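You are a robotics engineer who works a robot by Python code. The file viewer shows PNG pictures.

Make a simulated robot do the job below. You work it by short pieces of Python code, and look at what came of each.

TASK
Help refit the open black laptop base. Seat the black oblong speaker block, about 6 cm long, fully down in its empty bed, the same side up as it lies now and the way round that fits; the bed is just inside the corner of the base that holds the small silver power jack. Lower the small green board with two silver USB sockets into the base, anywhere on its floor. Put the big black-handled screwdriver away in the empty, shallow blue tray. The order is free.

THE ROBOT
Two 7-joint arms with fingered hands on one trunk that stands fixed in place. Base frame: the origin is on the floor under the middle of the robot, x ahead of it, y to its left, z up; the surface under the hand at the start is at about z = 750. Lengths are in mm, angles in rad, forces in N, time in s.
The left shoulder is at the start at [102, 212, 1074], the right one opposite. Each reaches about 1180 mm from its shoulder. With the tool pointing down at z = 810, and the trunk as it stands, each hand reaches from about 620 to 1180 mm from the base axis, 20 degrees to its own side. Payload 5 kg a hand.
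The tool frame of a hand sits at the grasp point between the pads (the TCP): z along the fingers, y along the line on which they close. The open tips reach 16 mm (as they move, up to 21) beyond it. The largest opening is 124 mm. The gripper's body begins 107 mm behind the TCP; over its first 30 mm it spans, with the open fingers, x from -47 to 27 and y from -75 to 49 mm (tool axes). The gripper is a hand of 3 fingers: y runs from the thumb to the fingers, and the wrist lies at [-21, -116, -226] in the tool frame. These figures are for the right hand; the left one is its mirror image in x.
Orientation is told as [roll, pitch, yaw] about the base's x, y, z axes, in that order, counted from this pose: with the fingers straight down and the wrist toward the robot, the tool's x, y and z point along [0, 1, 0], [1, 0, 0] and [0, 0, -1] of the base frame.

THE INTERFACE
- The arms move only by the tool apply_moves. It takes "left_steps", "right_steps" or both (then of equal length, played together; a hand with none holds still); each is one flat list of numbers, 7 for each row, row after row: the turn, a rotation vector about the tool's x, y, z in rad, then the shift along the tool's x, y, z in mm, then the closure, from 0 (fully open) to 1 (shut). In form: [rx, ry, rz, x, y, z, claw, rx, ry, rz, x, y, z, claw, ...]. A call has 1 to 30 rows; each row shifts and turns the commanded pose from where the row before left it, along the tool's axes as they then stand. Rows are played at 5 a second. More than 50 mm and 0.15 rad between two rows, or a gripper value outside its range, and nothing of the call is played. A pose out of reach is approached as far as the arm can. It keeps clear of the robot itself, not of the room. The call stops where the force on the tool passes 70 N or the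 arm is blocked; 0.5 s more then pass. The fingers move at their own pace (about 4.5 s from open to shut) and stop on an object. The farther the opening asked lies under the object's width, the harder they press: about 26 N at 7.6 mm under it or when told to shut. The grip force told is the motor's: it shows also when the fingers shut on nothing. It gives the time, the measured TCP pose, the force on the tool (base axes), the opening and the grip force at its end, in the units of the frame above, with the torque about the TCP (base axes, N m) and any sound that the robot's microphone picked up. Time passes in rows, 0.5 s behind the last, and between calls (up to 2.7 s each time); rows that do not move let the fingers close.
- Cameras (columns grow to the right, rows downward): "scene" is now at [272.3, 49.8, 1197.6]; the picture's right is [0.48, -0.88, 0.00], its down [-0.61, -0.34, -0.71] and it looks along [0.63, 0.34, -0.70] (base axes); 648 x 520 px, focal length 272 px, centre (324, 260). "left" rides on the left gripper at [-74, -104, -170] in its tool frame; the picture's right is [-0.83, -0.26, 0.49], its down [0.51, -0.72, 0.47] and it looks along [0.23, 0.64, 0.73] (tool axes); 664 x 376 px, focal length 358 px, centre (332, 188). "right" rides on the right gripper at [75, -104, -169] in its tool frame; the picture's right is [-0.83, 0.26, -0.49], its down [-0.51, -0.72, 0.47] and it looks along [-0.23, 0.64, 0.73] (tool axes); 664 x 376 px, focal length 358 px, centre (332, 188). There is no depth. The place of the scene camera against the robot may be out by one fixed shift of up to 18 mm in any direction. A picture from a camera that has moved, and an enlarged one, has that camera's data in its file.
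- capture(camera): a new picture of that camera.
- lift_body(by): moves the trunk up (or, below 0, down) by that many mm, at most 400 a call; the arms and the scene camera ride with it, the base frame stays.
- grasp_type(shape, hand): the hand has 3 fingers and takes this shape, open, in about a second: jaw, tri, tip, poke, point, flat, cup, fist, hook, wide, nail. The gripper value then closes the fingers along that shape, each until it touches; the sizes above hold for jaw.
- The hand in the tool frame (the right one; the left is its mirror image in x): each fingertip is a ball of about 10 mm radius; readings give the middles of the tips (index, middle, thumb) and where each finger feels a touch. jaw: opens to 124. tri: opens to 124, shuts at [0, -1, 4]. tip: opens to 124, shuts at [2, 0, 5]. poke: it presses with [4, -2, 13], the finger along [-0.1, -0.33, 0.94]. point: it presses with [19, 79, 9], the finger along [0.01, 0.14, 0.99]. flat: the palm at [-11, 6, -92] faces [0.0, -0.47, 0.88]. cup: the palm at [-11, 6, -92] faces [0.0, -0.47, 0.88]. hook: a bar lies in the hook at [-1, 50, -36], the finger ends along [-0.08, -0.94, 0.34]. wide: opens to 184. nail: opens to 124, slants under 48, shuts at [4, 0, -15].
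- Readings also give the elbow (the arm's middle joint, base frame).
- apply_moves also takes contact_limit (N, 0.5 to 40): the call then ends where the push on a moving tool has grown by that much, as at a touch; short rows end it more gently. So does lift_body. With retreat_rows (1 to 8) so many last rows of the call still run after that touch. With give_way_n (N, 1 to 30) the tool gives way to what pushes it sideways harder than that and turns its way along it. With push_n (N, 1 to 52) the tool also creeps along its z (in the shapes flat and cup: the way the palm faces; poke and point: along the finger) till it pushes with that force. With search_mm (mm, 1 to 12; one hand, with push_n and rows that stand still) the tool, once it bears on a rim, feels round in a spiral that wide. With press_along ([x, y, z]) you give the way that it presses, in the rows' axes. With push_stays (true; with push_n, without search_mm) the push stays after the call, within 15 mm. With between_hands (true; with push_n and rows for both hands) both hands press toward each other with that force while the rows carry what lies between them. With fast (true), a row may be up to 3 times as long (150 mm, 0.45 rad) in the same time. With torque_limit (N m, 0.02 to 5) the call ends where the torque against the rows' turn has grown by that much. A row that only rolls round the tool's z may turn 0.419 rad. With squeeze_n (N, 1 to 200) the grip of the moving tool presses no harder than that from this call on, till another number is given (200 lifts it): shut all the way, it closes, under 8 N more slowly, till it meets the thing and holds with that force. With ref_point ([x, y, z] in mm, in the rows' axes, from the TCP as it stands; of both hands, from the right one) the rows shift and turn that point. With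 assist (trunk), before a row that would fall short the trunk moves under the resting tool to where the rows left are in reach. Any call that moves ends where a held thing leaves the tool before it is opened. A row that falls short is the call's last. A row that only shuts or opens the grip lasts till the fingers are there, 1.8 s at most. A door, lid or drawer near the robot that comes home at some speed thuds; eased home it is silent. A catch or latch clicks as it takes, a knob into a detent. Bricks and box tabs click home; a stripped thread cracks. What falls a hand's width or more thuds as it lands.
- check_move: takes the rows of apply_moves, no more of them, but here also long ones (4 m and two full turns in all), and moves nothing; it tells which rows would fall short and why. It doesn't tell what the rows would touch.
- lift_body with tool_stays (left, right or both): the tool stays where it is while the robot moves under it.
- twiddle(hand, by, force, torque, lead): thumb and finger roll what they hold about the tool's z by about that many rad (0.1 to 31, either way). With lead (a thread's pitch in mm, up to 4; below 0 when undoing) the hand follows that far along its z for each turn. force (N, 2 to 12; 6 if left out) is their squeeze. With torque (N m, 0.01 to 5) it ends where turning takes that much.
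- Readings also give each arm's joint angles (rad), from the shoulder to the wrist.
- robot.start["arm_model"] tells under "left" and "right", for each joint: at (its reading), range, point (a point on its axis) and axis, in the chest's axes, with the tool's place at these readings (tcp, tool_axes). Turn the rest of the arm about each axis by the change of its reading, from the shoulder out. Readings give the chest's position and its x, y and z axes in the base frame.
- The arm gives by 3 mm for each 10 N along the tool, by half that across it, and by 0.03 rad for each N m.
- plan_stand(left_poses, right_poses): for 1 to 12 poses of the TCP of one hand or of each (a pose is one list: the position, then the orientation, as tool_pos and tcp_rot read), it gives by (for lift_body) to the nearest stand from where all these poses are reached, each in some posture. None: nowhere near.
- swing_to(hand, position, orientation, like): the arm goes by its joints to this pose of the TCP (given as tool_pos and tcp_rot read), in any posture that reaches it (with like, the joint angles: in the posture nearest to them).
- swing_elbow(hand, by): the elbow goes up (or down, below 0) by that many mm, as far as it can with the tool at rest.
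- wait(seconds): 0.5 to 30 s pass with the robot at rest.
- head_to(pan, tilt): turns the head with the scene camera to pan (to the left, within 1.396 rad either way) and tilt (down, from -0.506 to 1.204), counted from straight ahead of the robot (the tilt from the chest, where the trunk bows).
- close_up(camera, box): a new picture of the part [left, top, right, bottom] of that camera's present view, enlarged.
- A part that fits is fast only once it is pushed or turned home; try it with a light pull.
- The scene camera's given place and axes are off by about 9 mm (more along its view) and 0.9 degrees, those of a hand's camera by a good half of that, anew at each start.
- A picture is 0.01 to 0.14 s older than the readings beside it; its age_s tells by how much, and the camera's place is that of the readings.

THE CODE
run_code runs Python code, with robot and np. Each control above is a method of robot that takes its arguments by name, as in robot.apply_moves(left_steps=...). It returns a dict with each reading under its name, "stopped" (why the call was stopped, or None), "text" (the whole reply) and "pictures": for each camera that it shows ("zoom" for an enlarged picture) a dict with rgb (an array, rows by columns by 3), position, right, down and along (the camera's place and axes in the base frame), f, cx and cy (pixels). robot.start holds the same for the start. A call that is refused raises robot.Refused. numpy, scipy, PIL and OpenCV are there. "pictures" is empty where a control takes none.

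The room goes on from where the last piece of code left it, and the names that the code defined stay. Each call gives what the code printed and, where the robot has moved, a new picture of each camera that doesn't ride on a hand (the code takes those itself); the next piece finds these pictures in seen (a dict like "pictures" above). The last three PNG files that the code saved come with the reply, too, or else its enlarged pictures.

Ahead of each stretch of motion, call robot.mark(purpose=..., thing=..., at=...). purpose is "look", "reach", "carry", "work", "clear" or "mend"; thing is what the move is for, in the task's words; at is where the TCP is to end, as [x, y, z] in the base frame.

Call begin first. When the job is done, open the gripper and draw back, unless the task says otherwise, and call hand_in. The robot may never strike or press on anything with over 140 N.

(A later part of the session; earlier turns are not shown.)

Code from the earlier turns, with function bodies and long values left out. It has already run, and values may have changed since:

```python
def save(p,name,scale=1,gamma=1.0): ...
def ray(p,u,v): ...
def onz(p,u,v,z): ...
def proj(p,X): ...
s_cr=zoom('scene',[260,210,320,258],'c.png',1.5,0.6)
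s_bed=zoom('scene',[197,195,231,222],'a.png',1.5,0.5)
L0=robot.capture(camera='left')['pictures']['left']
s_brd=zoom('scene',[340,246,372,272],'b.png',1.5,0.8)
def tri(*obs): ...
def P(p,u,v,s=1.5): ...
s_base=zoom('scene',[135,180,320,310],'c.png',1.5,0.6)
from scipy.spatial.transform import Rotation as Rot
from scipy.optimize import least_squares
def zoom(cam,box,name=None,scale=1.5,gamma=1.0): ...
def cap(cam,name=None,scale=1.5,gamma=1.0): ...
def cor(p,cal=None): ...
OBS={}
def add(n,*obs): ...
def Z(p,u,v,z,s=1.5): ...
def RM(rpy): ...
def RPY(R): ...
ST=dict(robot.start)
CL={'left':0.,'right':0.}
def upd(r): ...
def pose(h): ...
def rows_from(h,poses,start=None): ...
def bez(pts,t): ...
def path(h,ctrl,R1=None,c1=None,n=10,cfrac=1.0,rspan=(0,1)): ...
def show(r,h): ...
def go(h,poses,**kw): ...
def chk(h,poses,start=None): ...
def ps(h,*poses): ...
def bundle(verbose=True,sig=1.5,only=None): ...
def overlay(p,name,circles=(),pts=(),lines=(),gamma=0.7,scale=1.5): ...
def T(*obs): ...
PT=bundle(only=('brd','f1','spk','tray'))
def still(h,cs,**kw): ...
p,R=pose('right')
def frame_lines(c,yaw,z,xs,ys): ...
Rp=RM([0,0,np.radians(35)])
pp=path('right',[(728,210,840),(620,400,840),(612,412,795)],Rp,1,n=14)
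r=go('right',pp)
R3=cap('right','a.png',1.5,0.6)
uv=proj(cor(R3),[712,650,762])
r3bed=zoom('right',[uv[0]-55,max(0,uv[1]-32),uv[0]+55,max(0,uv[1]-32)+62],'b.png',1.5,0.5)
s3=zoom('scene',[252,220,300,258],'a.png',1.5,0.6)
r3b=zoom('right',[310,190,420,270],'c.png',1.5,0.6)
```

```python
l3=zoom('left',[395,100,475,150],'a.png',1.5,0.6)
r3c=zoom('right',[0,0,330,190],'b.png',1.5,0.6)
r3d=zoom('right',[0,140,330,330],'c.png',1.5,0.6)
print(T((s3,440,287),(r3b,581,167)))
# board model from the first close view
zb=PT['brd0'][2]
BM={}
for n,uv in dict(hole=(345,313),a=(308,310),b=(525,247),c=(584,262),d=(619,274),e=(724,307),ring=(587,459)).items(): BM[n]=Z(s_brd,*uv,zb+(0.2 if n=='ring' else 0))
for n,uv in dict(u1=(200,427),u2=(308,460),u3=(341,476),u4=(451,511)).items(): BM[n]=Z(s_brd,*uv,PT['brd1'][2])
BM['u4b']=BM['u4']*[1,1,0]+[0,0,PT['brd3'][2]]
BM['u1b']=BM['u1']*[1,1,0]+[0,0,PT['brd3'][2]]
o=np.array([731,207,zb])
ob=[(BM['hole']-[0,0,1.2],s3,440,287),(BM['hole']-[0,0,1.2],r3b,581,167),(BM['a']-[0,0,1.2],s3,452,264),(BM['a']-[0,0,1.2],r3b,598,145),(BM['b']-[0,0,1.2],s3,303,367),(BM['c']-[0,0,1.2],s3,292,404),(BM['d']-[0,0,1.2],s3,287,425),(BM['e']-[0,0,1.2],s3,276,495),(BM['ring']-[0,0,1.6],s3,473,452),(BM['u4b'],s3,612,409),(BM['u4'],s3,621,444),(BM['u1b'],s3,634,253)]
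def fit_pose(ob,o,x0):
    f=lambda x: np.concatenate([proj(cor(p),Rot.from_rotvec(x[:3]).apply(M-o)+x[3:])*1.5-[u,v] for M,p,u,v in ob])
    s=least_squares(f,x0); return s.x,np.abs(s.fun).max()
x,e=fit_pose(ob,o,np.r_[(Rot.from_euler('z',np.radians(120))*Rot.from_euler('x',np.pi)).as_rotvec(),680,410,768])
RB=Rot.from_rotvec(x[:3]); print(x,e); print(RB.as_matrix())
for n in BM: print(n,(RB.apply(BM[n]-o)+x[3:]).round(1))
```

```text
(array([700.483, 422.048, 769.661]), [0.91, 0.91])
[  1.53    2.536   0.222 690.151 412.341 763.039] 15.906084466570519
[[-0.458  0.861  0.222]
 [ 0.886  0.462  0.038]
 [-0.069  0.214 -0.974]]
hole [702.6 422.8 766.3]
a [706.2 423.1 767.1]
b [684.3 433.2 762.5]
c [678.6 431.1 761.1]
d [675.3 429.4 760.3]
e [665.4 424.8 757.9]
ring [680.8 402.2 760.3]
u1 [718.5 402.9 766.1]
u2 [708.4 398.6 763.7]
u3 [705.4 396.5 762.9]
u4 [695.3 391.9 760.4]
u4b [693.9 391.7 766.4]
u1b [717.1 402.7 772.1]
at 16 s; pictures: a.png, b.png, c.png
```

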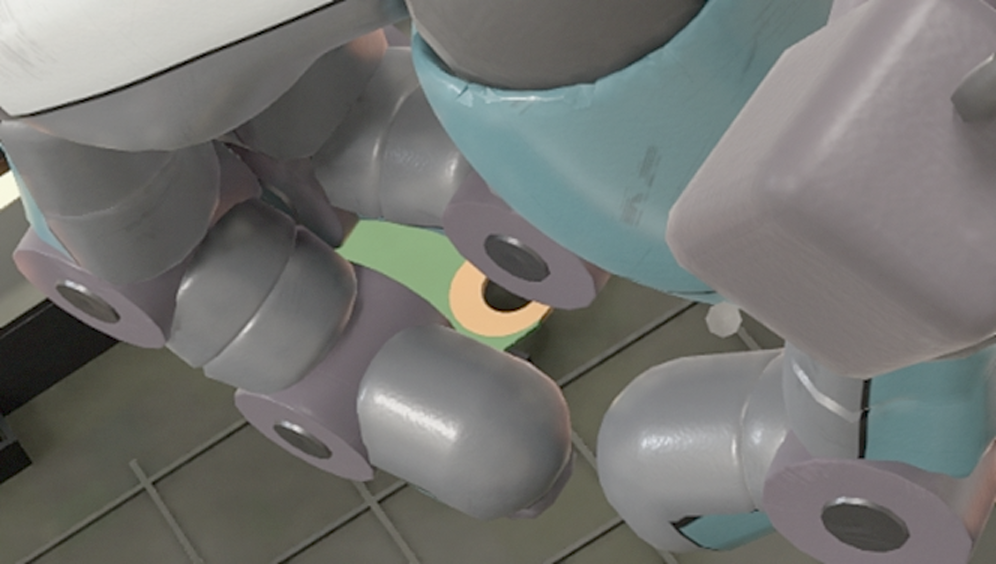

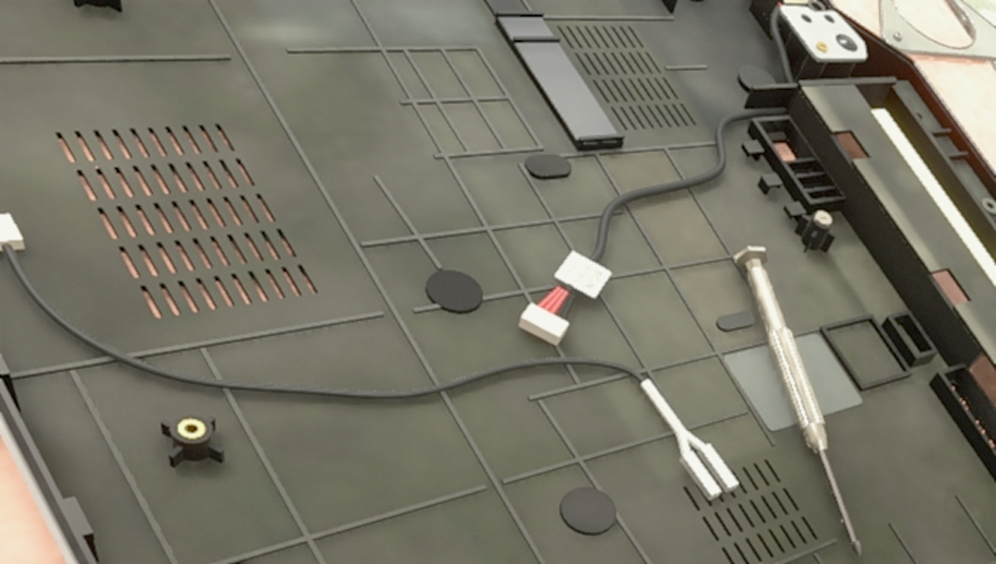

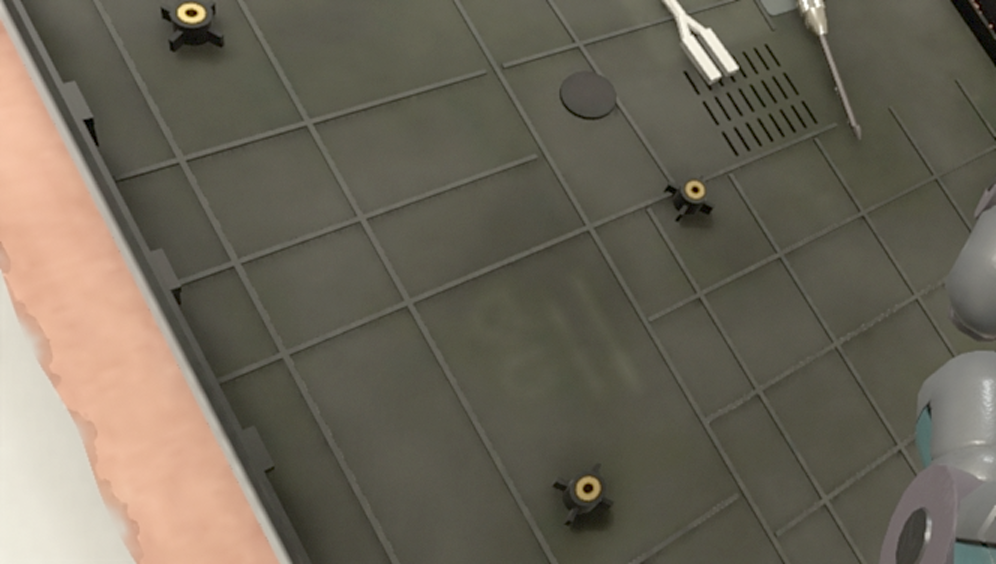

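```python
add('base1',(r3c,191,428)); add('base2',(r3d,694,189)); add('base3',(r3d,588,488)); add('base6',(r3c,822,218)); add('base7',(r3d,860,139)); add('base8',(r3d,588,94)); add('base9',(r3c,454,290))
add('bed_screw',(r3bed,802,141),(s_bed,669,306))
add('bed_h1',(r3bed,753,56),(s_bed,605,275)); add('bed_h2',(r3bed,823,57),(s_bed,660,238))
add('bed_r1',(r3bed,450,203),(s_bed,457,533)); add('bed_r2',(r3bed,325,205),(s_bed,368,592)); add('bed_r3',(r3bed,349,54),(s_bed,329,488))
add('bed_ribRt',(r3bed,590,266),(s_bed,573,500)); add('bed_ribRb',(r3bed,567,334),(s_bed,586,555)); add('bed_ribLb',(r3bed,338,42),(s_bed,319,480))
add('bed_box',(r3bed,586,362),(s_bed,604,562))
add('fb_hole',(s3,440,287),(r3b,581,167))
PT=bundle(only=('base','bed','fb','f1','brd5','spk2'))
print(s3['position'],l3['position'],s3['along'],l3['along'],L0['along'])
```

```text
cost 14.3341602587182
scene [ 0.716  0.446 -0.193] [ 1.277 -8.354  3.703] +- [2.9 3.3 1.6]
left [0.061 0.056 0.108] [-1.771 -0.426 -5.104] +- [2.4 2.1 2.2]
right [-0.163  0.116 -0.315] [ 5.735 -2.791  5.81 ] +- [1.2 1.4 1.7]
spk2 [988.3 249.4 752.8] [0.31, 0.09, 0.2] [1.7 1.8 1.8]
brd5 [777.1 213.7 751.9] [0.12, 0.12, 0.18] [1.6 1.3 1.8]
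base0 [554.4 657.6 764.3] [0.12, 0.16] [2.7 3.6 3.6]
base1 [532.2 541.8 763.9] [0.24, 0.52, 0.09] [1.6 1.9 2.9]
base2 [601.5 474.9 764.1] [0.09, 1.18, 0.15] [2.2 1.6 3. ]
base3 [554.2 429.9 763.1] [0.49, 0.62, 0.12] [1.7 1.2 2.8]
base4 [536.9 354.3 763.2] [0.14, 0.25] [1.8 1.4 2.9]
base5 [678.6 419.7 763.8] [0.23, 0.39] [2.7 1.9 3. ]
base6 [695.2 567.8 767.9] [0.56, 0.58, 0.24] [3.4 2.7 3.3]
base7 [648.9 472.8 760.6] [0.51, 1.1, 0.28] [2.6 1.6 3.1]
base8 [594.2 506.2 758.1] [0.11, 0.13, 0.03] [2.1 1.8 3.1]
base9 [592.3 568.  758.6] [0.15, 0.38, 0.09] [2.2 2.5 3.3]
f1i [762.7 215.7 809.9] [0.42, 0.71, array([-1.8,  0.5, -0.4])] [1.7 1.2 1.4]
f1t [691.9 211.9 808.2] [0.13, 0.37, array([ 0.1,  1.5, -3.2])] [1.2 1.2 1.9]
bed_screw [731.9 628.5 773.3] [0.0, 0.01] [4.2 3.8 3.5]
bed_h1 [734.8 642.  771.9] [0.0, 0.01] [4.6 4.3 3.8]
bed_h2 [743.9 641.9 772.2] [0.02, 0.08] [4.5 4.1 3.6]
bed_r1 [701.2 638.5 756. ] [0.03, 0.12] [4.7 5.  4.6]
bed_r2 [686.7 638.1 756.2] [0.06, 0.23] [4.7 5.4 5. ]
bed_r3 [701.1 659.2 755.7] [0.04, 0.14] [5.8 6.8 5.8]
bed_ribRt [707.1 623.7 762. ] [0.01, 0.02] [4.2 4.1 3.9]
bed_ribRb [702.3 618.1 758.9] [0.04, 0.12] [4.  3.9 3.9]
bed_ribLb [701.5 661.7 755.1] [0.14, 0.53] [6.1 7.2 6.1]
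bed_box [699.6 611.7 761.6] [0.03, 0.1] [3.8 3.7 3.7]
fb_hole [699.8 422.6 770.7] [0.94, 0.18] [2.2 1.3 2.2]
[ 272.3   49.9 1197.6] [ 301.1  457.3 1197. ] [ 0.625  0.343 -0.701] [ 0.642  0.231 -0.732] [ 0.642  0.231 -0.731]
at 16 s; pictures: none, as the robot has not moved
```

```python
ob2=ob+[(BM['ring']-[0,0,1.6],l3,508,290)]
def fit_pose(ob,o,x0):
    f=lambda x: np.concatenate([(proj(cor(p),Rot.from_rotvec(x[:3]).apply(M-o)+x[3:])-np.array([u,v])/1.5)/p['f']*np.linalg.norm(x[3:]-p['position']) for M,p,u,v in ob])
    s=least_squares(f,x0); return s.x,s.fun.reshape(-1,2).round(1).tolist()
x,e=fit_pose(ob2,o,x)
RB=Rot.from_rotvec(x[:3]); print(x,e); print(RB.as_matrix())
BW={n:RB.apply(BM[n]-o)+x[3:] for n in BM}
for n in BM: print(n,BW[n].round(1))
print(T((s3,473,452),(l3,508,290)), T((s3,409,527),(r3b,450,446)), T((s3,409,490),(r3b,470,415)))
overlay(s3,'a.png',pts=list(BW.values()))
print('box',[Z(s_cr,*uv,763).round(1) for uv in [(263,440),(322,383),(470,433),(403,498),(502,530),(550,480)]])
print('batt wall',[Z(s_cr,*uv,758).round(1) for uv in [(55,308),(305,392)]],[Z(s_cr,*uv,771).round(1) for uv in [(40,228),(465,368)]])
print('grid',[T((s3,*a),(r3b,*b)) for a,b in [((397,553),(409,459))]])
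```

```text
[  1.523   2.582   0.187 689.209 412.545 764.36 ] [[0.9, -0.0], [-1.0, 0.0], [1.1, 0.3], [-0.6, 0.6], [-1.0, -0.4], [-1.2, -0.3], [-1.0, 0.0], [-1.6, 0.0], [1.7, 1.7], [0.6, -0.9], [0.5, -1.2], [1.2, -1.4], [0.4, 0.8]]
[[-0.479  0.859  0.181]
 [ 0.876  0.48   0.037]
 [-0.055  0.176 -0.983]]
hole [701.6 423.3 767. ]
a [705.2 423.7 767.7]
b [682.9 433.2 764. ]
c [677.2 431.  762.8]
d [673.9 429.3 762.2]
e [664.  424.5 760.2]
ring [679.9 402.2 762.1]
u1 [717.8 403.7 766.3]
u2 [707.7 399.2 764.3]
u3 [704.8 397.  763.7]
u4 [694.7 392.2 761.6]
u4b [693.6 392.  767.7]
u1b [716.7 403.5 772.4]
(array([677.925, 402.438, 766.847]), [0.02, 0.02]) (array([668.047, 405.005, 762.232]), [0.88, 0.88]) (array([670.544, 406.569, 765.225]), [0.55, 0.55])
box [array([698.7, 415.1, 763. ]), array([715.1, 415.4, 763. ]), array([716. , 387.7, 763. ]), array([697.6, 387.8, 763. ]), array([698.7, 370.2, 763. ]), array([712.4, 370.3, 763. ])]
batt wall [array([715. , 469.3, 758. ]), array([716.8, 420.5, 758. ])] [array([718.2, 472.4, 771. ]), array([721.2, 391.3, 771. ])]
grid [(array([666.056, 406.124, 758.519]), [0.42, 0.42])]
at 16 s; pictures: a.png
```

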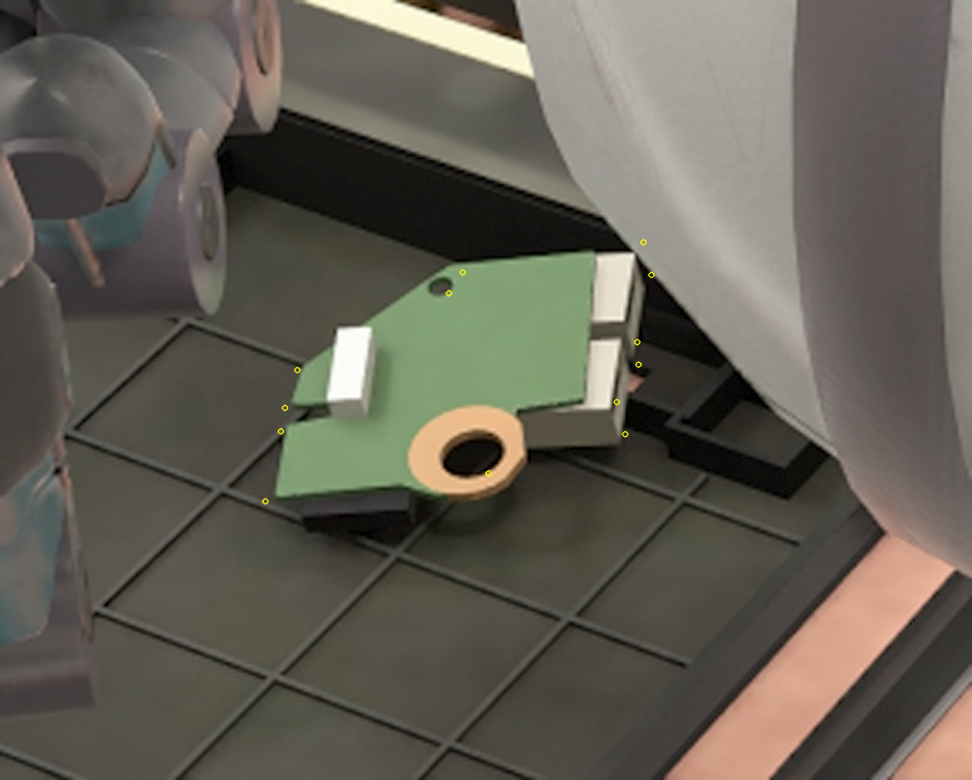

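```python
robot.mark(purpose='mend',thing='small green board with two USB sockets',at=[691,410,773])
Rg=RM([0,0,np.radians(73)])
pp=path('right',[(650,409,812),(691,410,796)],Rg,1-50/124,n=12)
chk('right',pp)
r=upd(robot.grasp_type(shape='tip',hand='right')); CL['right']=0
pp=path('right',[(650,409,812),(691,410,796)],Rg,1-50/124,n=12,cfrac=0.85)
r=go('right',pp,squeeze_n=10)
r4=zoom('right',[210,170,420,350],'a.png',1.5,0.6)
s4=zoom('scene',[245,212,315,262],'b.png',1.5,0.6)
l4=zoom('left',[380,80,500,150],'c.png',1.5,0.6)
POSE4=pose('right'); TIPS4=np.array(ST['right_fingertips'])
```

```text
every row is in reach
right fingertips at the last pose, as now bent (base frame): [[689.0, 421.0, 810.0], [703.0, 402.0, 853.0], [685.0, 396.0, 812.0]]
t 19.4 stopped: None
   right_tool_pos: [692.0, 410.5, 797.5]
   right_tcp_rot: [-0.005, -0.001, 1.272]
   right_ft_force: [0.2, 0.4, -0.7]
   right_torque: [-0.01, 0.0, -0.03]
   right_width: 48.3
   right_gripper_force: 0.0
   right_shape: tip
   right_fingertips: [[-0.2, 33.1, 5.4], [-12.8, -4.2, -57.6], [-0.9, -35.9, 4.1]]
   right_joint angles: [2.056, -0.086, -1.489, 1.33, 1.299, -0.988, 0.159]
   right_elbow: [570.2, -133.9, 1003.6]
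   right joints allow a turn about the tool's z of: [1.745, -1.222]
   trunk travel left (down, up): [-263.0, 301.0]
   chest position: [84.8, -0.2, 1087.8]
at 19 s; pictures: scene, a.png, b.png, c.png
```

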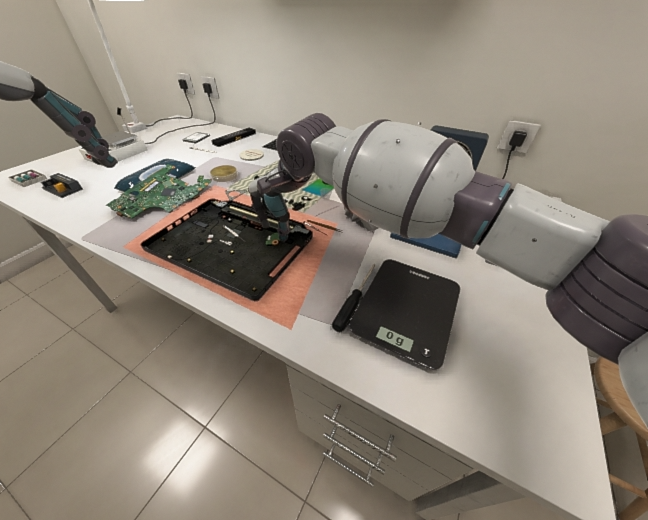

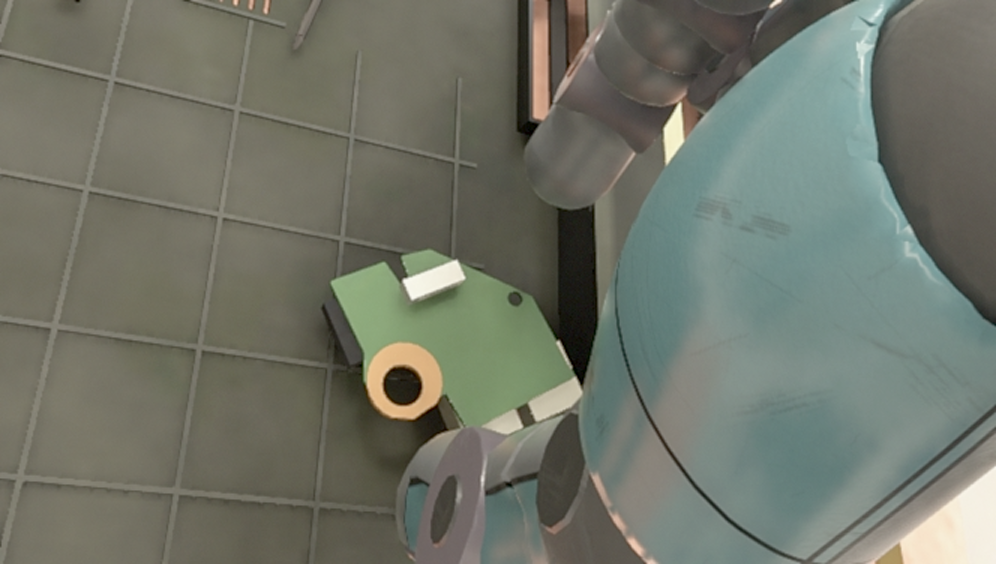

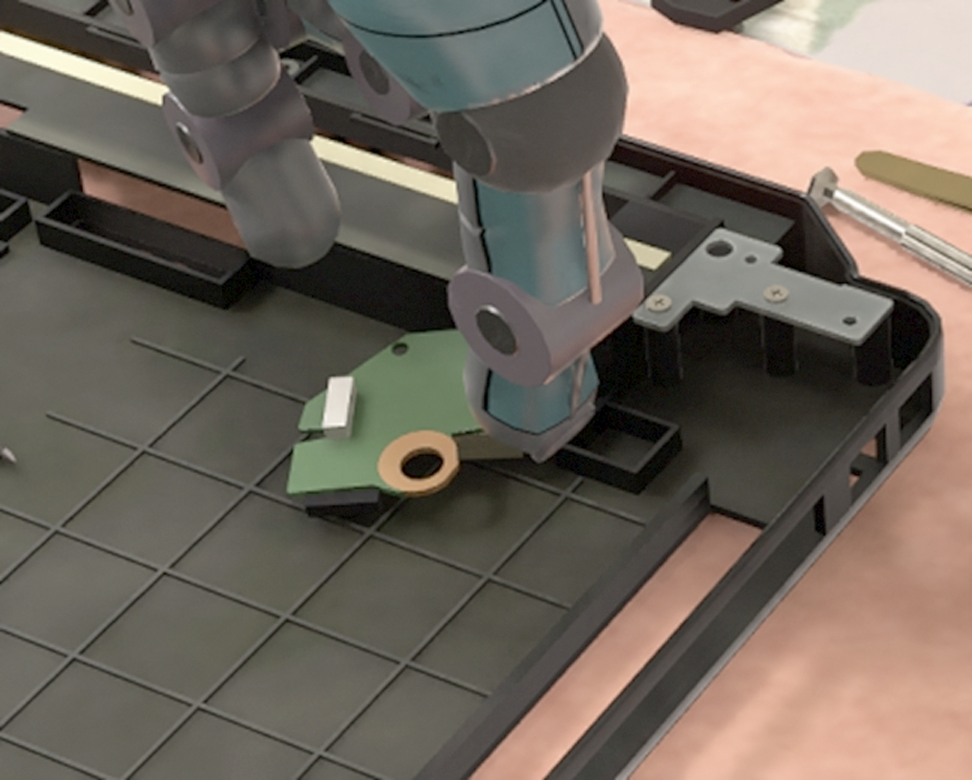

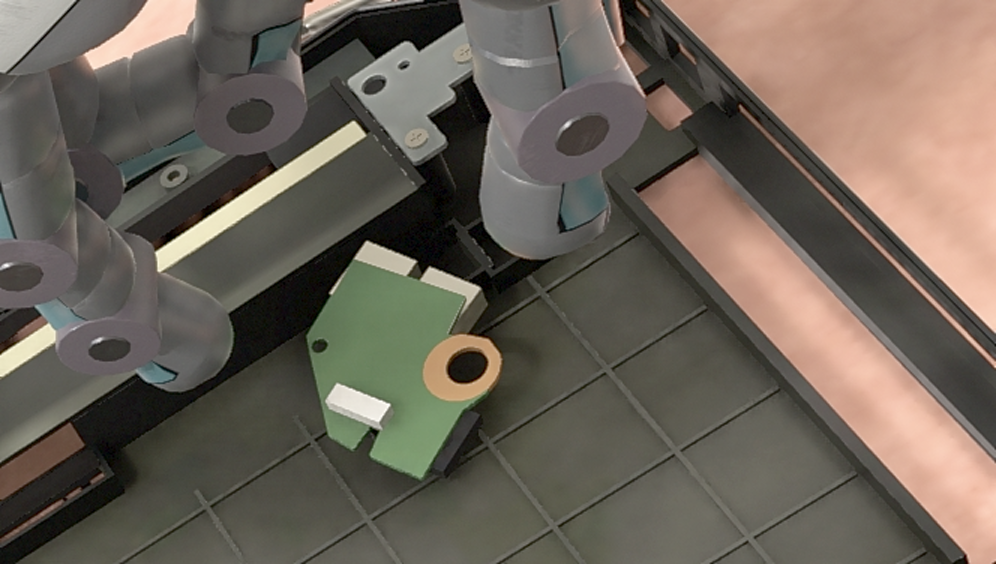

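```python
OBS['fb_hole']=[]
add('fb_hole',(s4,400,349),(r4,515,298),(l4,319,346))
add('fb_ring',(s4,421,462),(r4,403,386),(l4,467,367))
add('fb_e',(s4,288,490),(r4,330,281),(l4,420,477))
add('fb_a',(s4,408,333),(r4,530,295),(l4,307,335))
add('fb_b',(s4,305,406),(r4,432,250),(l4,327,434))
add('fb_pcb',(s3,584,401),(r4,467,429),(l4,466,296))
add('fb_u4',(s3,612,409),(l4,480,287))
add('fb_g1',(s4,226,372),(r4,456,163),(l4,310,441))
add('fb_g2',(s4,143,449),(r4,353,138),(l4,211,514))
add('hp1',(l4,416,137)); add('hp4',(l4,374,84)); add('hp5',(l4,174,174))
PT=bundle(only=('fb','f1','hp','brd5','spk2'))
Xi=POSE4[0]+POSE4[1]@TIPS4[0]; Xt=POSE4[0]+POSE4[1]@TIPS4[2]
print(Xi,T((s4,290,218),(r4,571,163),(l4,180,340)))
print(Xt,T((s4,530,395),(r4,460,500),(l4,544,200)))
R4=cap('right','a.png',1.5,0.7)
overlay(s4,'b.png',[(Xi,10),(Xt,10)]); overlay(l4,'c.png',[(Xi,10),(Xt,10)])
print(proj(cor(R4),[712,650,762]))
```

```text
cost 84.35922213548672
scene [ 0.567  0.539 -0.099] [ 1.548 -9.758  3.662] +- [2.6 3.2 1.4]
left [0.122 0.258 0.059] [-1.882 -0.738 -3.283] +- [2.4 1.7 2. ]
right [-0.382  0.166 -0.31 ] [ 6.784 -3.026  6.331] +- [0.9 1.2 1.2]
spk2 [988.3 247.4 752.2] [0.33, 0.08, 0.2] [1.1 1.2 1.6]
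brd5 [777.1 212.1 751.9] [0.09, 0.1, 0.16] [0.9 0.7 1.6]
hp1 [728.8 383.2 775.3] [0.15, 0.16, 0.19] [0.8 0.7 1.7]
hp2 [741.4 365.8 775.6] [0.02, 0.05] [1.5 1.3 2.5]
hp3 [742.5 350.5 774.6] [0.04, 0.1] [1.5 1.1 2.4]
hp4 [749.4 383.1 774.2] [0.05, 0.19, 0.1] [0.9 0.7 1.7]
hp5 [761.6 424.9 771.6] [0.21, 0.17, 0.25] [0.9 0.9 1.7]
f1i [762.6 214.5 810.2] [0.31, 0.51, array([-1.9, -0.6, -0.1])] [1.5 0.9 1.3]
f1t [692.1 210.7 808.3] [0.15, 0.54, array([ 0.3,  0.3, -3.1])] [0.8 0.7 1.9]
fb_hole [699.5 420.7 770.3] [0.08, 0.08, 0.06] [1.  0.7 1.8]
fb_ring [677.6 400.3 767.5] [0.45, 0.37, 0.29] [0.9 0.6 1.9]
fb_e [661.9 418.6 765.2] [0.33, 0.3, 0.3] [0.8 0.7 1.9]
fb_a [702.6 421.4 771.4] [0.41, 0.25, 0.1] [1.  0.7 1.9]
fb_b [681.6 428.6 767. ] [0.61, 0.22, 0.16] [0.9 0.7 1.9]
fb_pcb [690.7 393.2 769.3] [0.32, 0.31, 0.41] [0.9 0.6 1.9]
fb_u4 [692.3 389.9 768.1] [0.07, 0.08] [1.1 0.7 1.8]
fb_g1 [670.3 435.3 783.1] [2.67, 8.48, 3.06] [5.3 4.3 2.6]
fb_g2 [665.1 453.6 759.4] [1.03, 0.48, 16.53] [1.5 2.  3.4]
[701.962 442.072 792.134] (array([700.626, 442.829, 791.077]), [0.1, 0.24, 0.15])
[682.313 375.924 793.369] (array([679.284, 375.671, 792.308]), [0.45, 0.48, 0.82])
[333.218  53.478]
at 19 s; pictures: a.png, b.png, c.png
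```

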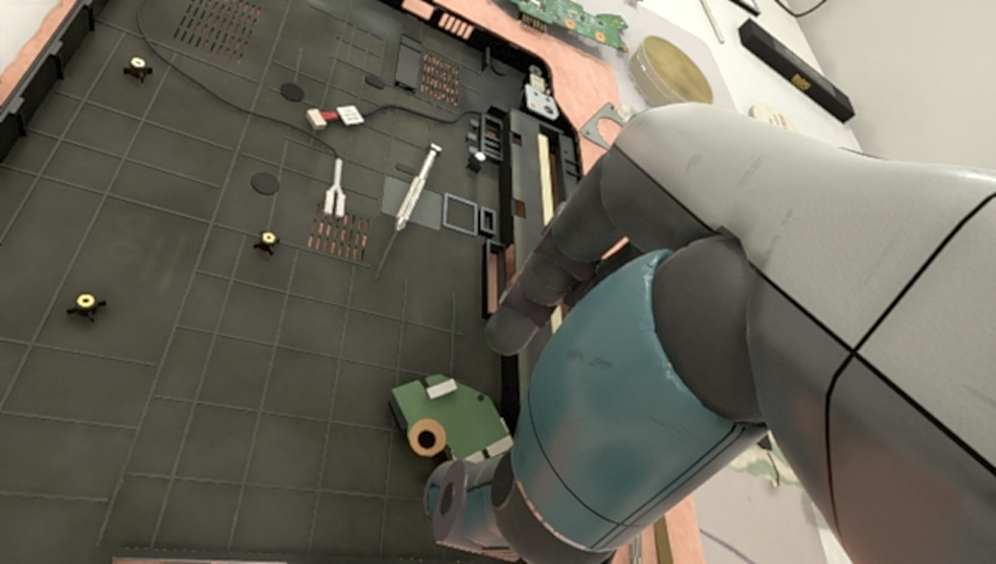

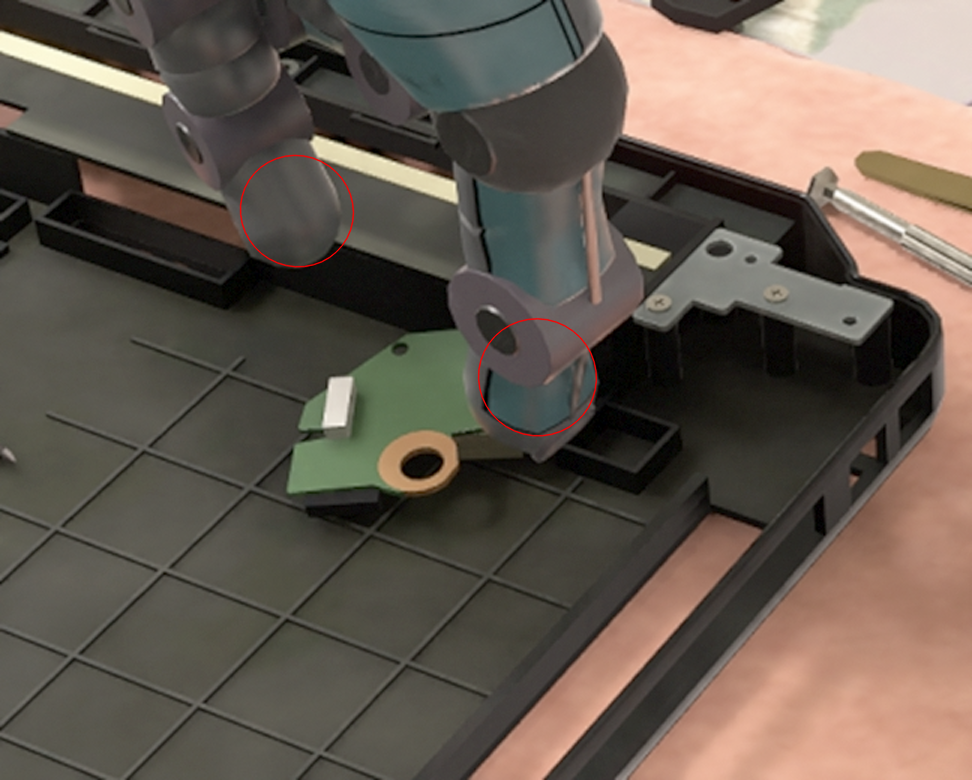

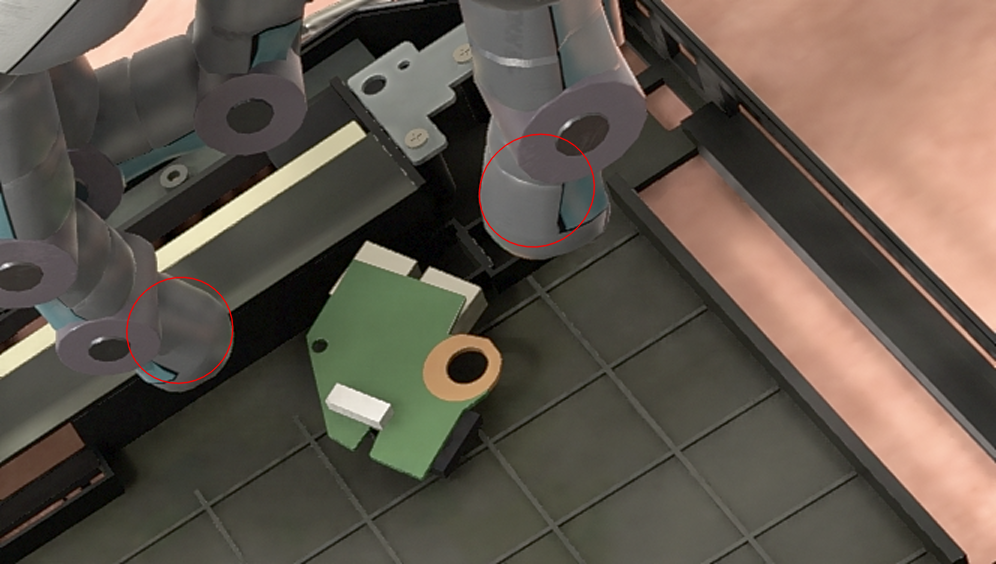

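```python
del OBS['fb_g1'],OBS['fb_g2']
r4bed=zoom('right',[285,26,395,88])
r4far=zoom('right',[20,10,350,220])
Rg=RM([0,0,np.radians(75)])
r=go('right',path('right',[(692.3,409.2,790),(692.3,409.2,774)],Rg,CL['right'],n=7),contact_limit=3)
r5=zoom('right',[210,170,420,350],'a.png',1.5,0.6)
s5=zoom('scene',[245,212,315,262],'b.png',1.5,0.6)
l5=zoom('left',[380,80,500,150],'c.png',1.5,0.6)
```

```text
t 21.1 stopped: None
   right_tool_pos: [692.7, 409.2, 774.3]
   right_tcp_rot: [0.002, 0.002, 1.311]
   right_ft_force: [-0.2, -0.4, 1.0]
   right_torque: [0.03, -0.01, 0.02]
   right_width: 49.4
   right_gripper_force: 0.0
   right_shape: tip
   right_fingertips: [[-0.2, 33.1, 5.4], [-12.4, -4.3, -56.7], [-0.5, -34.6, 3.7]]
   right_touch: [[3.9, 37.9, 16.4], -, -]
   right_joint angles: [2.033, -0.086, -1.504, 1.307, 1.328, -0.962, 0.087]
   right_elbow: [565.4, -133.4, 991.4]
   right joints allow a turn about the tool's z of: [1.745, -1.047]
   trunk travel left (down, up): [-263.0, 301.0]
   chest position: [85.1, -0.2, 1086.3]
at 21 s; pictures: scene, a.png, b.png, c.png
```

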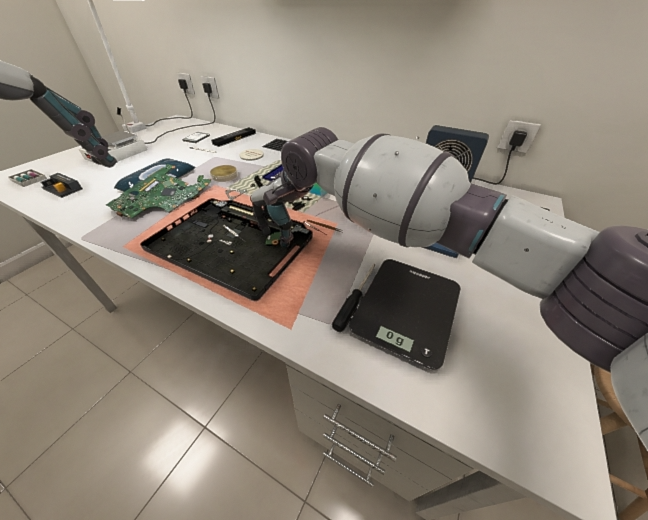

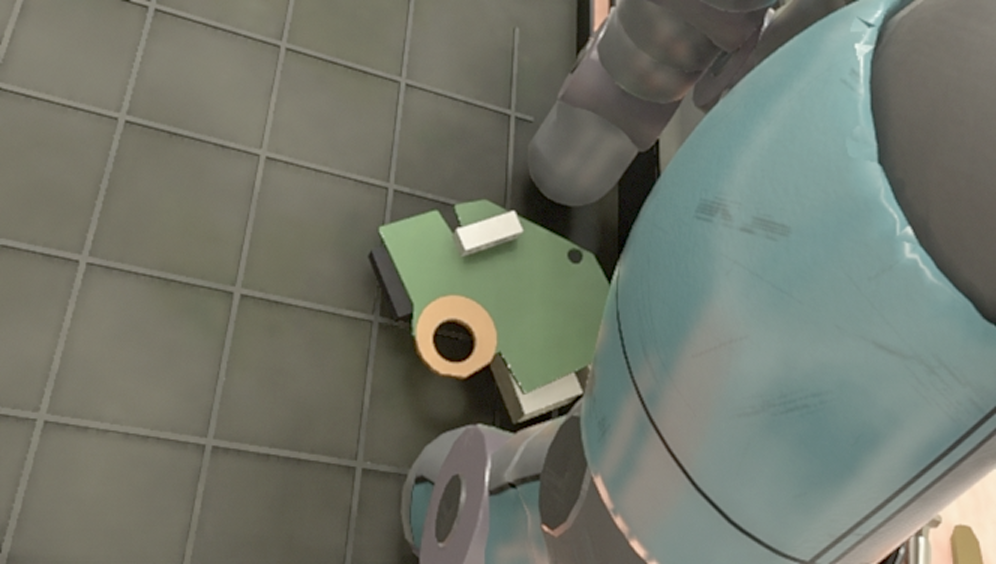

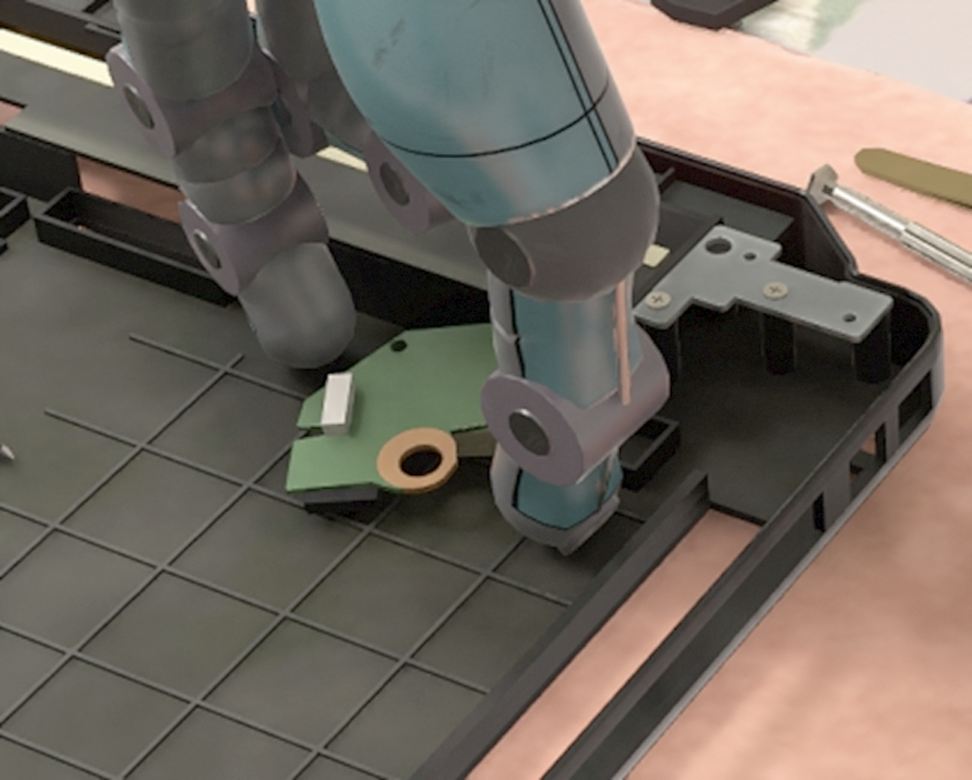

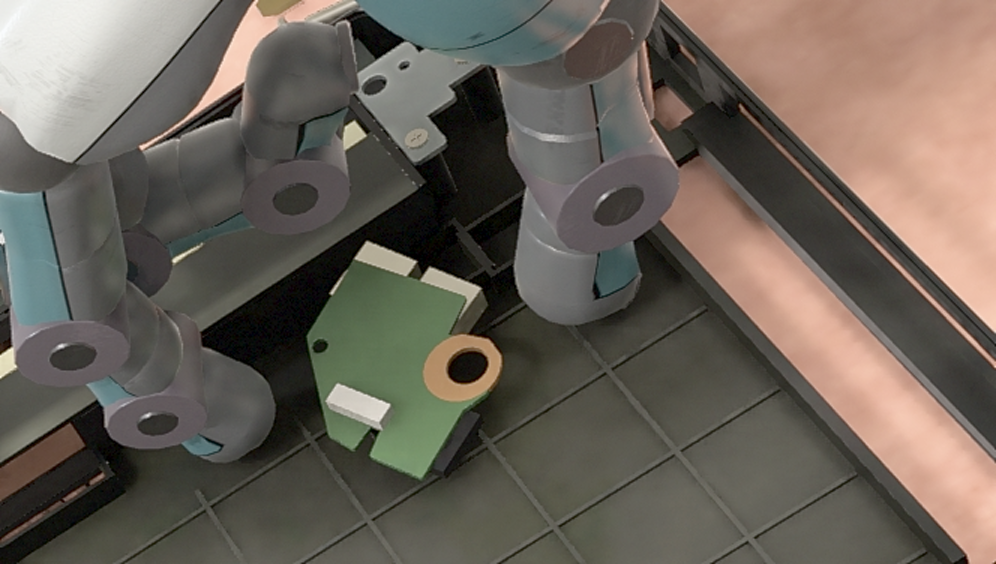

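```python
r=upd(robot.apply_moves(right_steps=[0,0,0,0,0,-0.5,0.66, 0,0,0,0,0,0,1, 0,0,0,0,0,0,1],squeeze_n=10)); CL['right']=1; show(r,'right')
r5=zoom('right',[210,170,420,350],'a.png',1.5,0.6)
s5=zoom('scene',[245,212,315,262],'b.png',1.5,0.6)
l5=zoom('left',[380,80,500,150],'c.png',1.5,0.6)
```

```text
t 23.1 stopped: None
   right_tool_pos: [692.0, 409.0, 775.7]
   right_tcp_rot: [0.003, 0.002, 1.311]
   right_ft_force: [-0.2, 1.2, 2.5]
   right_mean force: [0.05, 0.73, 2.66]
   right_torque: [-0.02, 0.03, 0.0]
   right_width: 28.5
   right_gripper_force: 10.1
   right_shape: tip
   right_fingertips: [[2.1, 20.6, 3.8], [-12.4, -4.3, -69.7], [0.3, -21.1, 3.0]]
   right_touch: [[2.0, 13.1, 5.0], -, [-0.2, -16.0, 9.1]]
   right_joint angles: [2.035, -0.086, -1.503, 1.309, 1.328, -0.963, 0.089]
   right_elbow: [568.5, -134.5, 990.2]
   right joints allow a turn about the tool's z of: [1.745, -1.047]
   trunk travel left (down, up): [-263.0, 301.0]
   chest position: [85.0, -0.3, 1086.3]
at 23 s; pictures: scene, a.png, b.png, c.png
```

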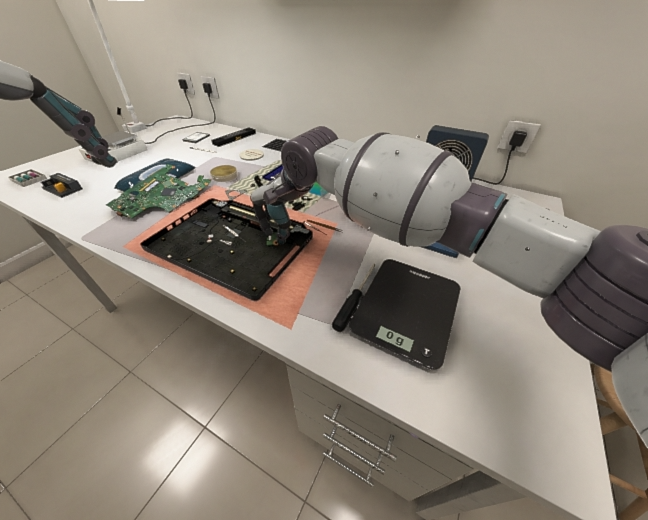

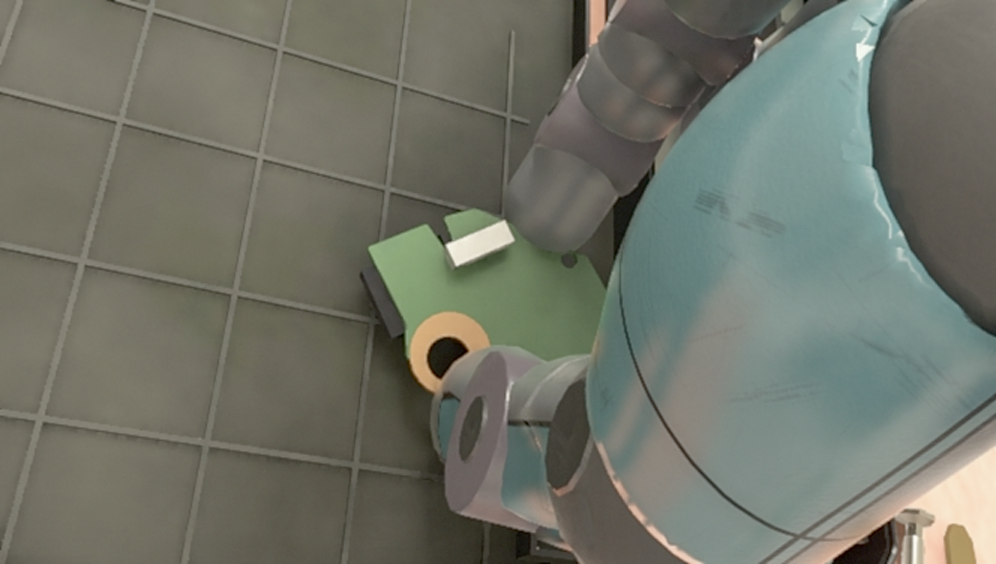

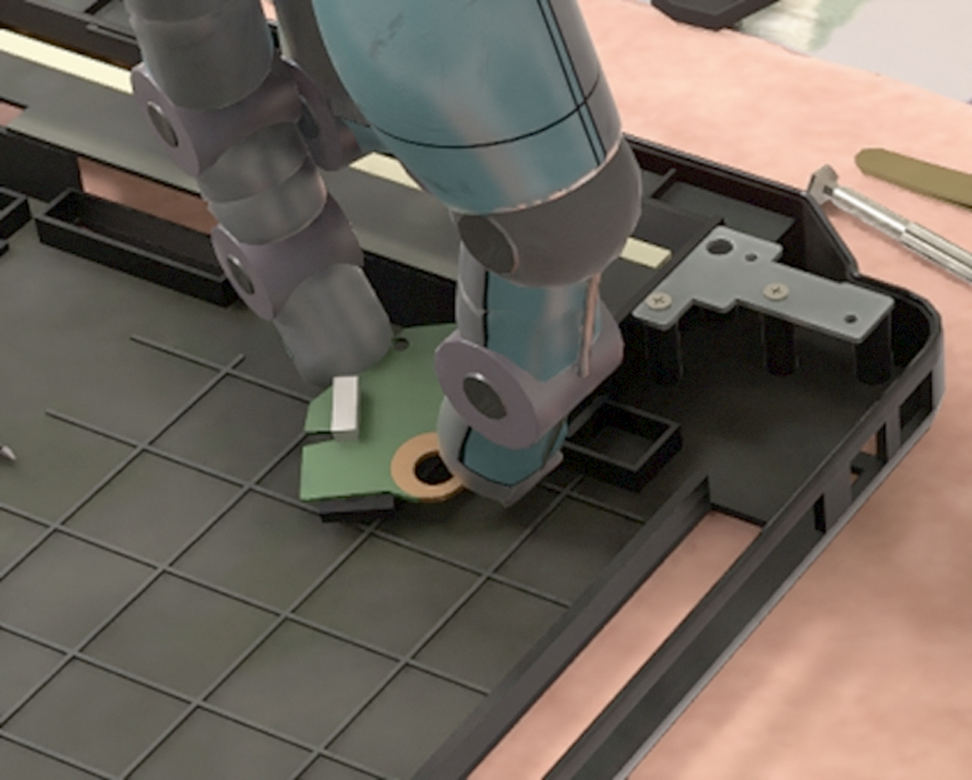

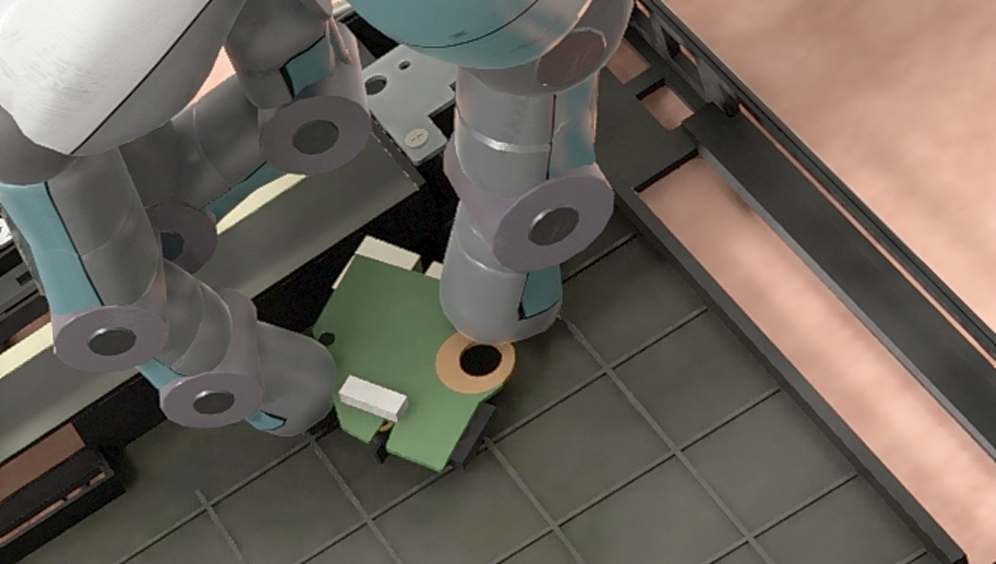

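```python
robot.mark(purpose='mend',thing='small green board with two USB sockets',at=[630,412,774])
p,R=pose('right')
r=go('right',[(p+[dx,0,dz],R,1) for dx,dz in ((0,3),(0,8),(-1,14),(-3,19))])
r5=zoom('right',[210,170,420,350],'a.png',1.5,0.6)
s5=zoom('scene',[245,212,315,262],'b.png',1.5,0.6)
l5=zoom('left',[380,80,500,150],'c.png',1.5,0.6)
```

```text
t 24.2 stopped: stopped in row 4 (right hand): the held thing left the tool; the commanded pose is now the measured one
   right_tool_pos: [689.7, 408.8, 791.5]
   right_tcp_rot: [0.003, 0.002, 1.311]
   right_ft_force: [-1.1, 0.0, 0.2]
   right_torque: [-0.01, 0.02, -0.01]
   right_width: 11.2
   right_gripper_force: 0.1
   right_shape: tip
   right_fingertips: [[1.8, 16.8, 5.3], [-12.1, -4.7, -57.9], [-0.2, -16.9, 4.2]]
   right_joint angles: [2.051, -0.084, -1.487, 1.323, 1.333, -0.984, 0.099]
   right_elbow: [571.3, -138.2, 1002.5]
   right joints allow a turn about the tool's z of: [1.745, -1.222]
   trunk travel left (down, up): [-263.0, 301.0]
   chest position: [85.2, -0.2, 1086.3]
   stopped in row 4 (right hand): the held thing left the tool; the commanded pose is now the measured one
at 25 s; pictures: scene, a.png, b.png, c.png
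```

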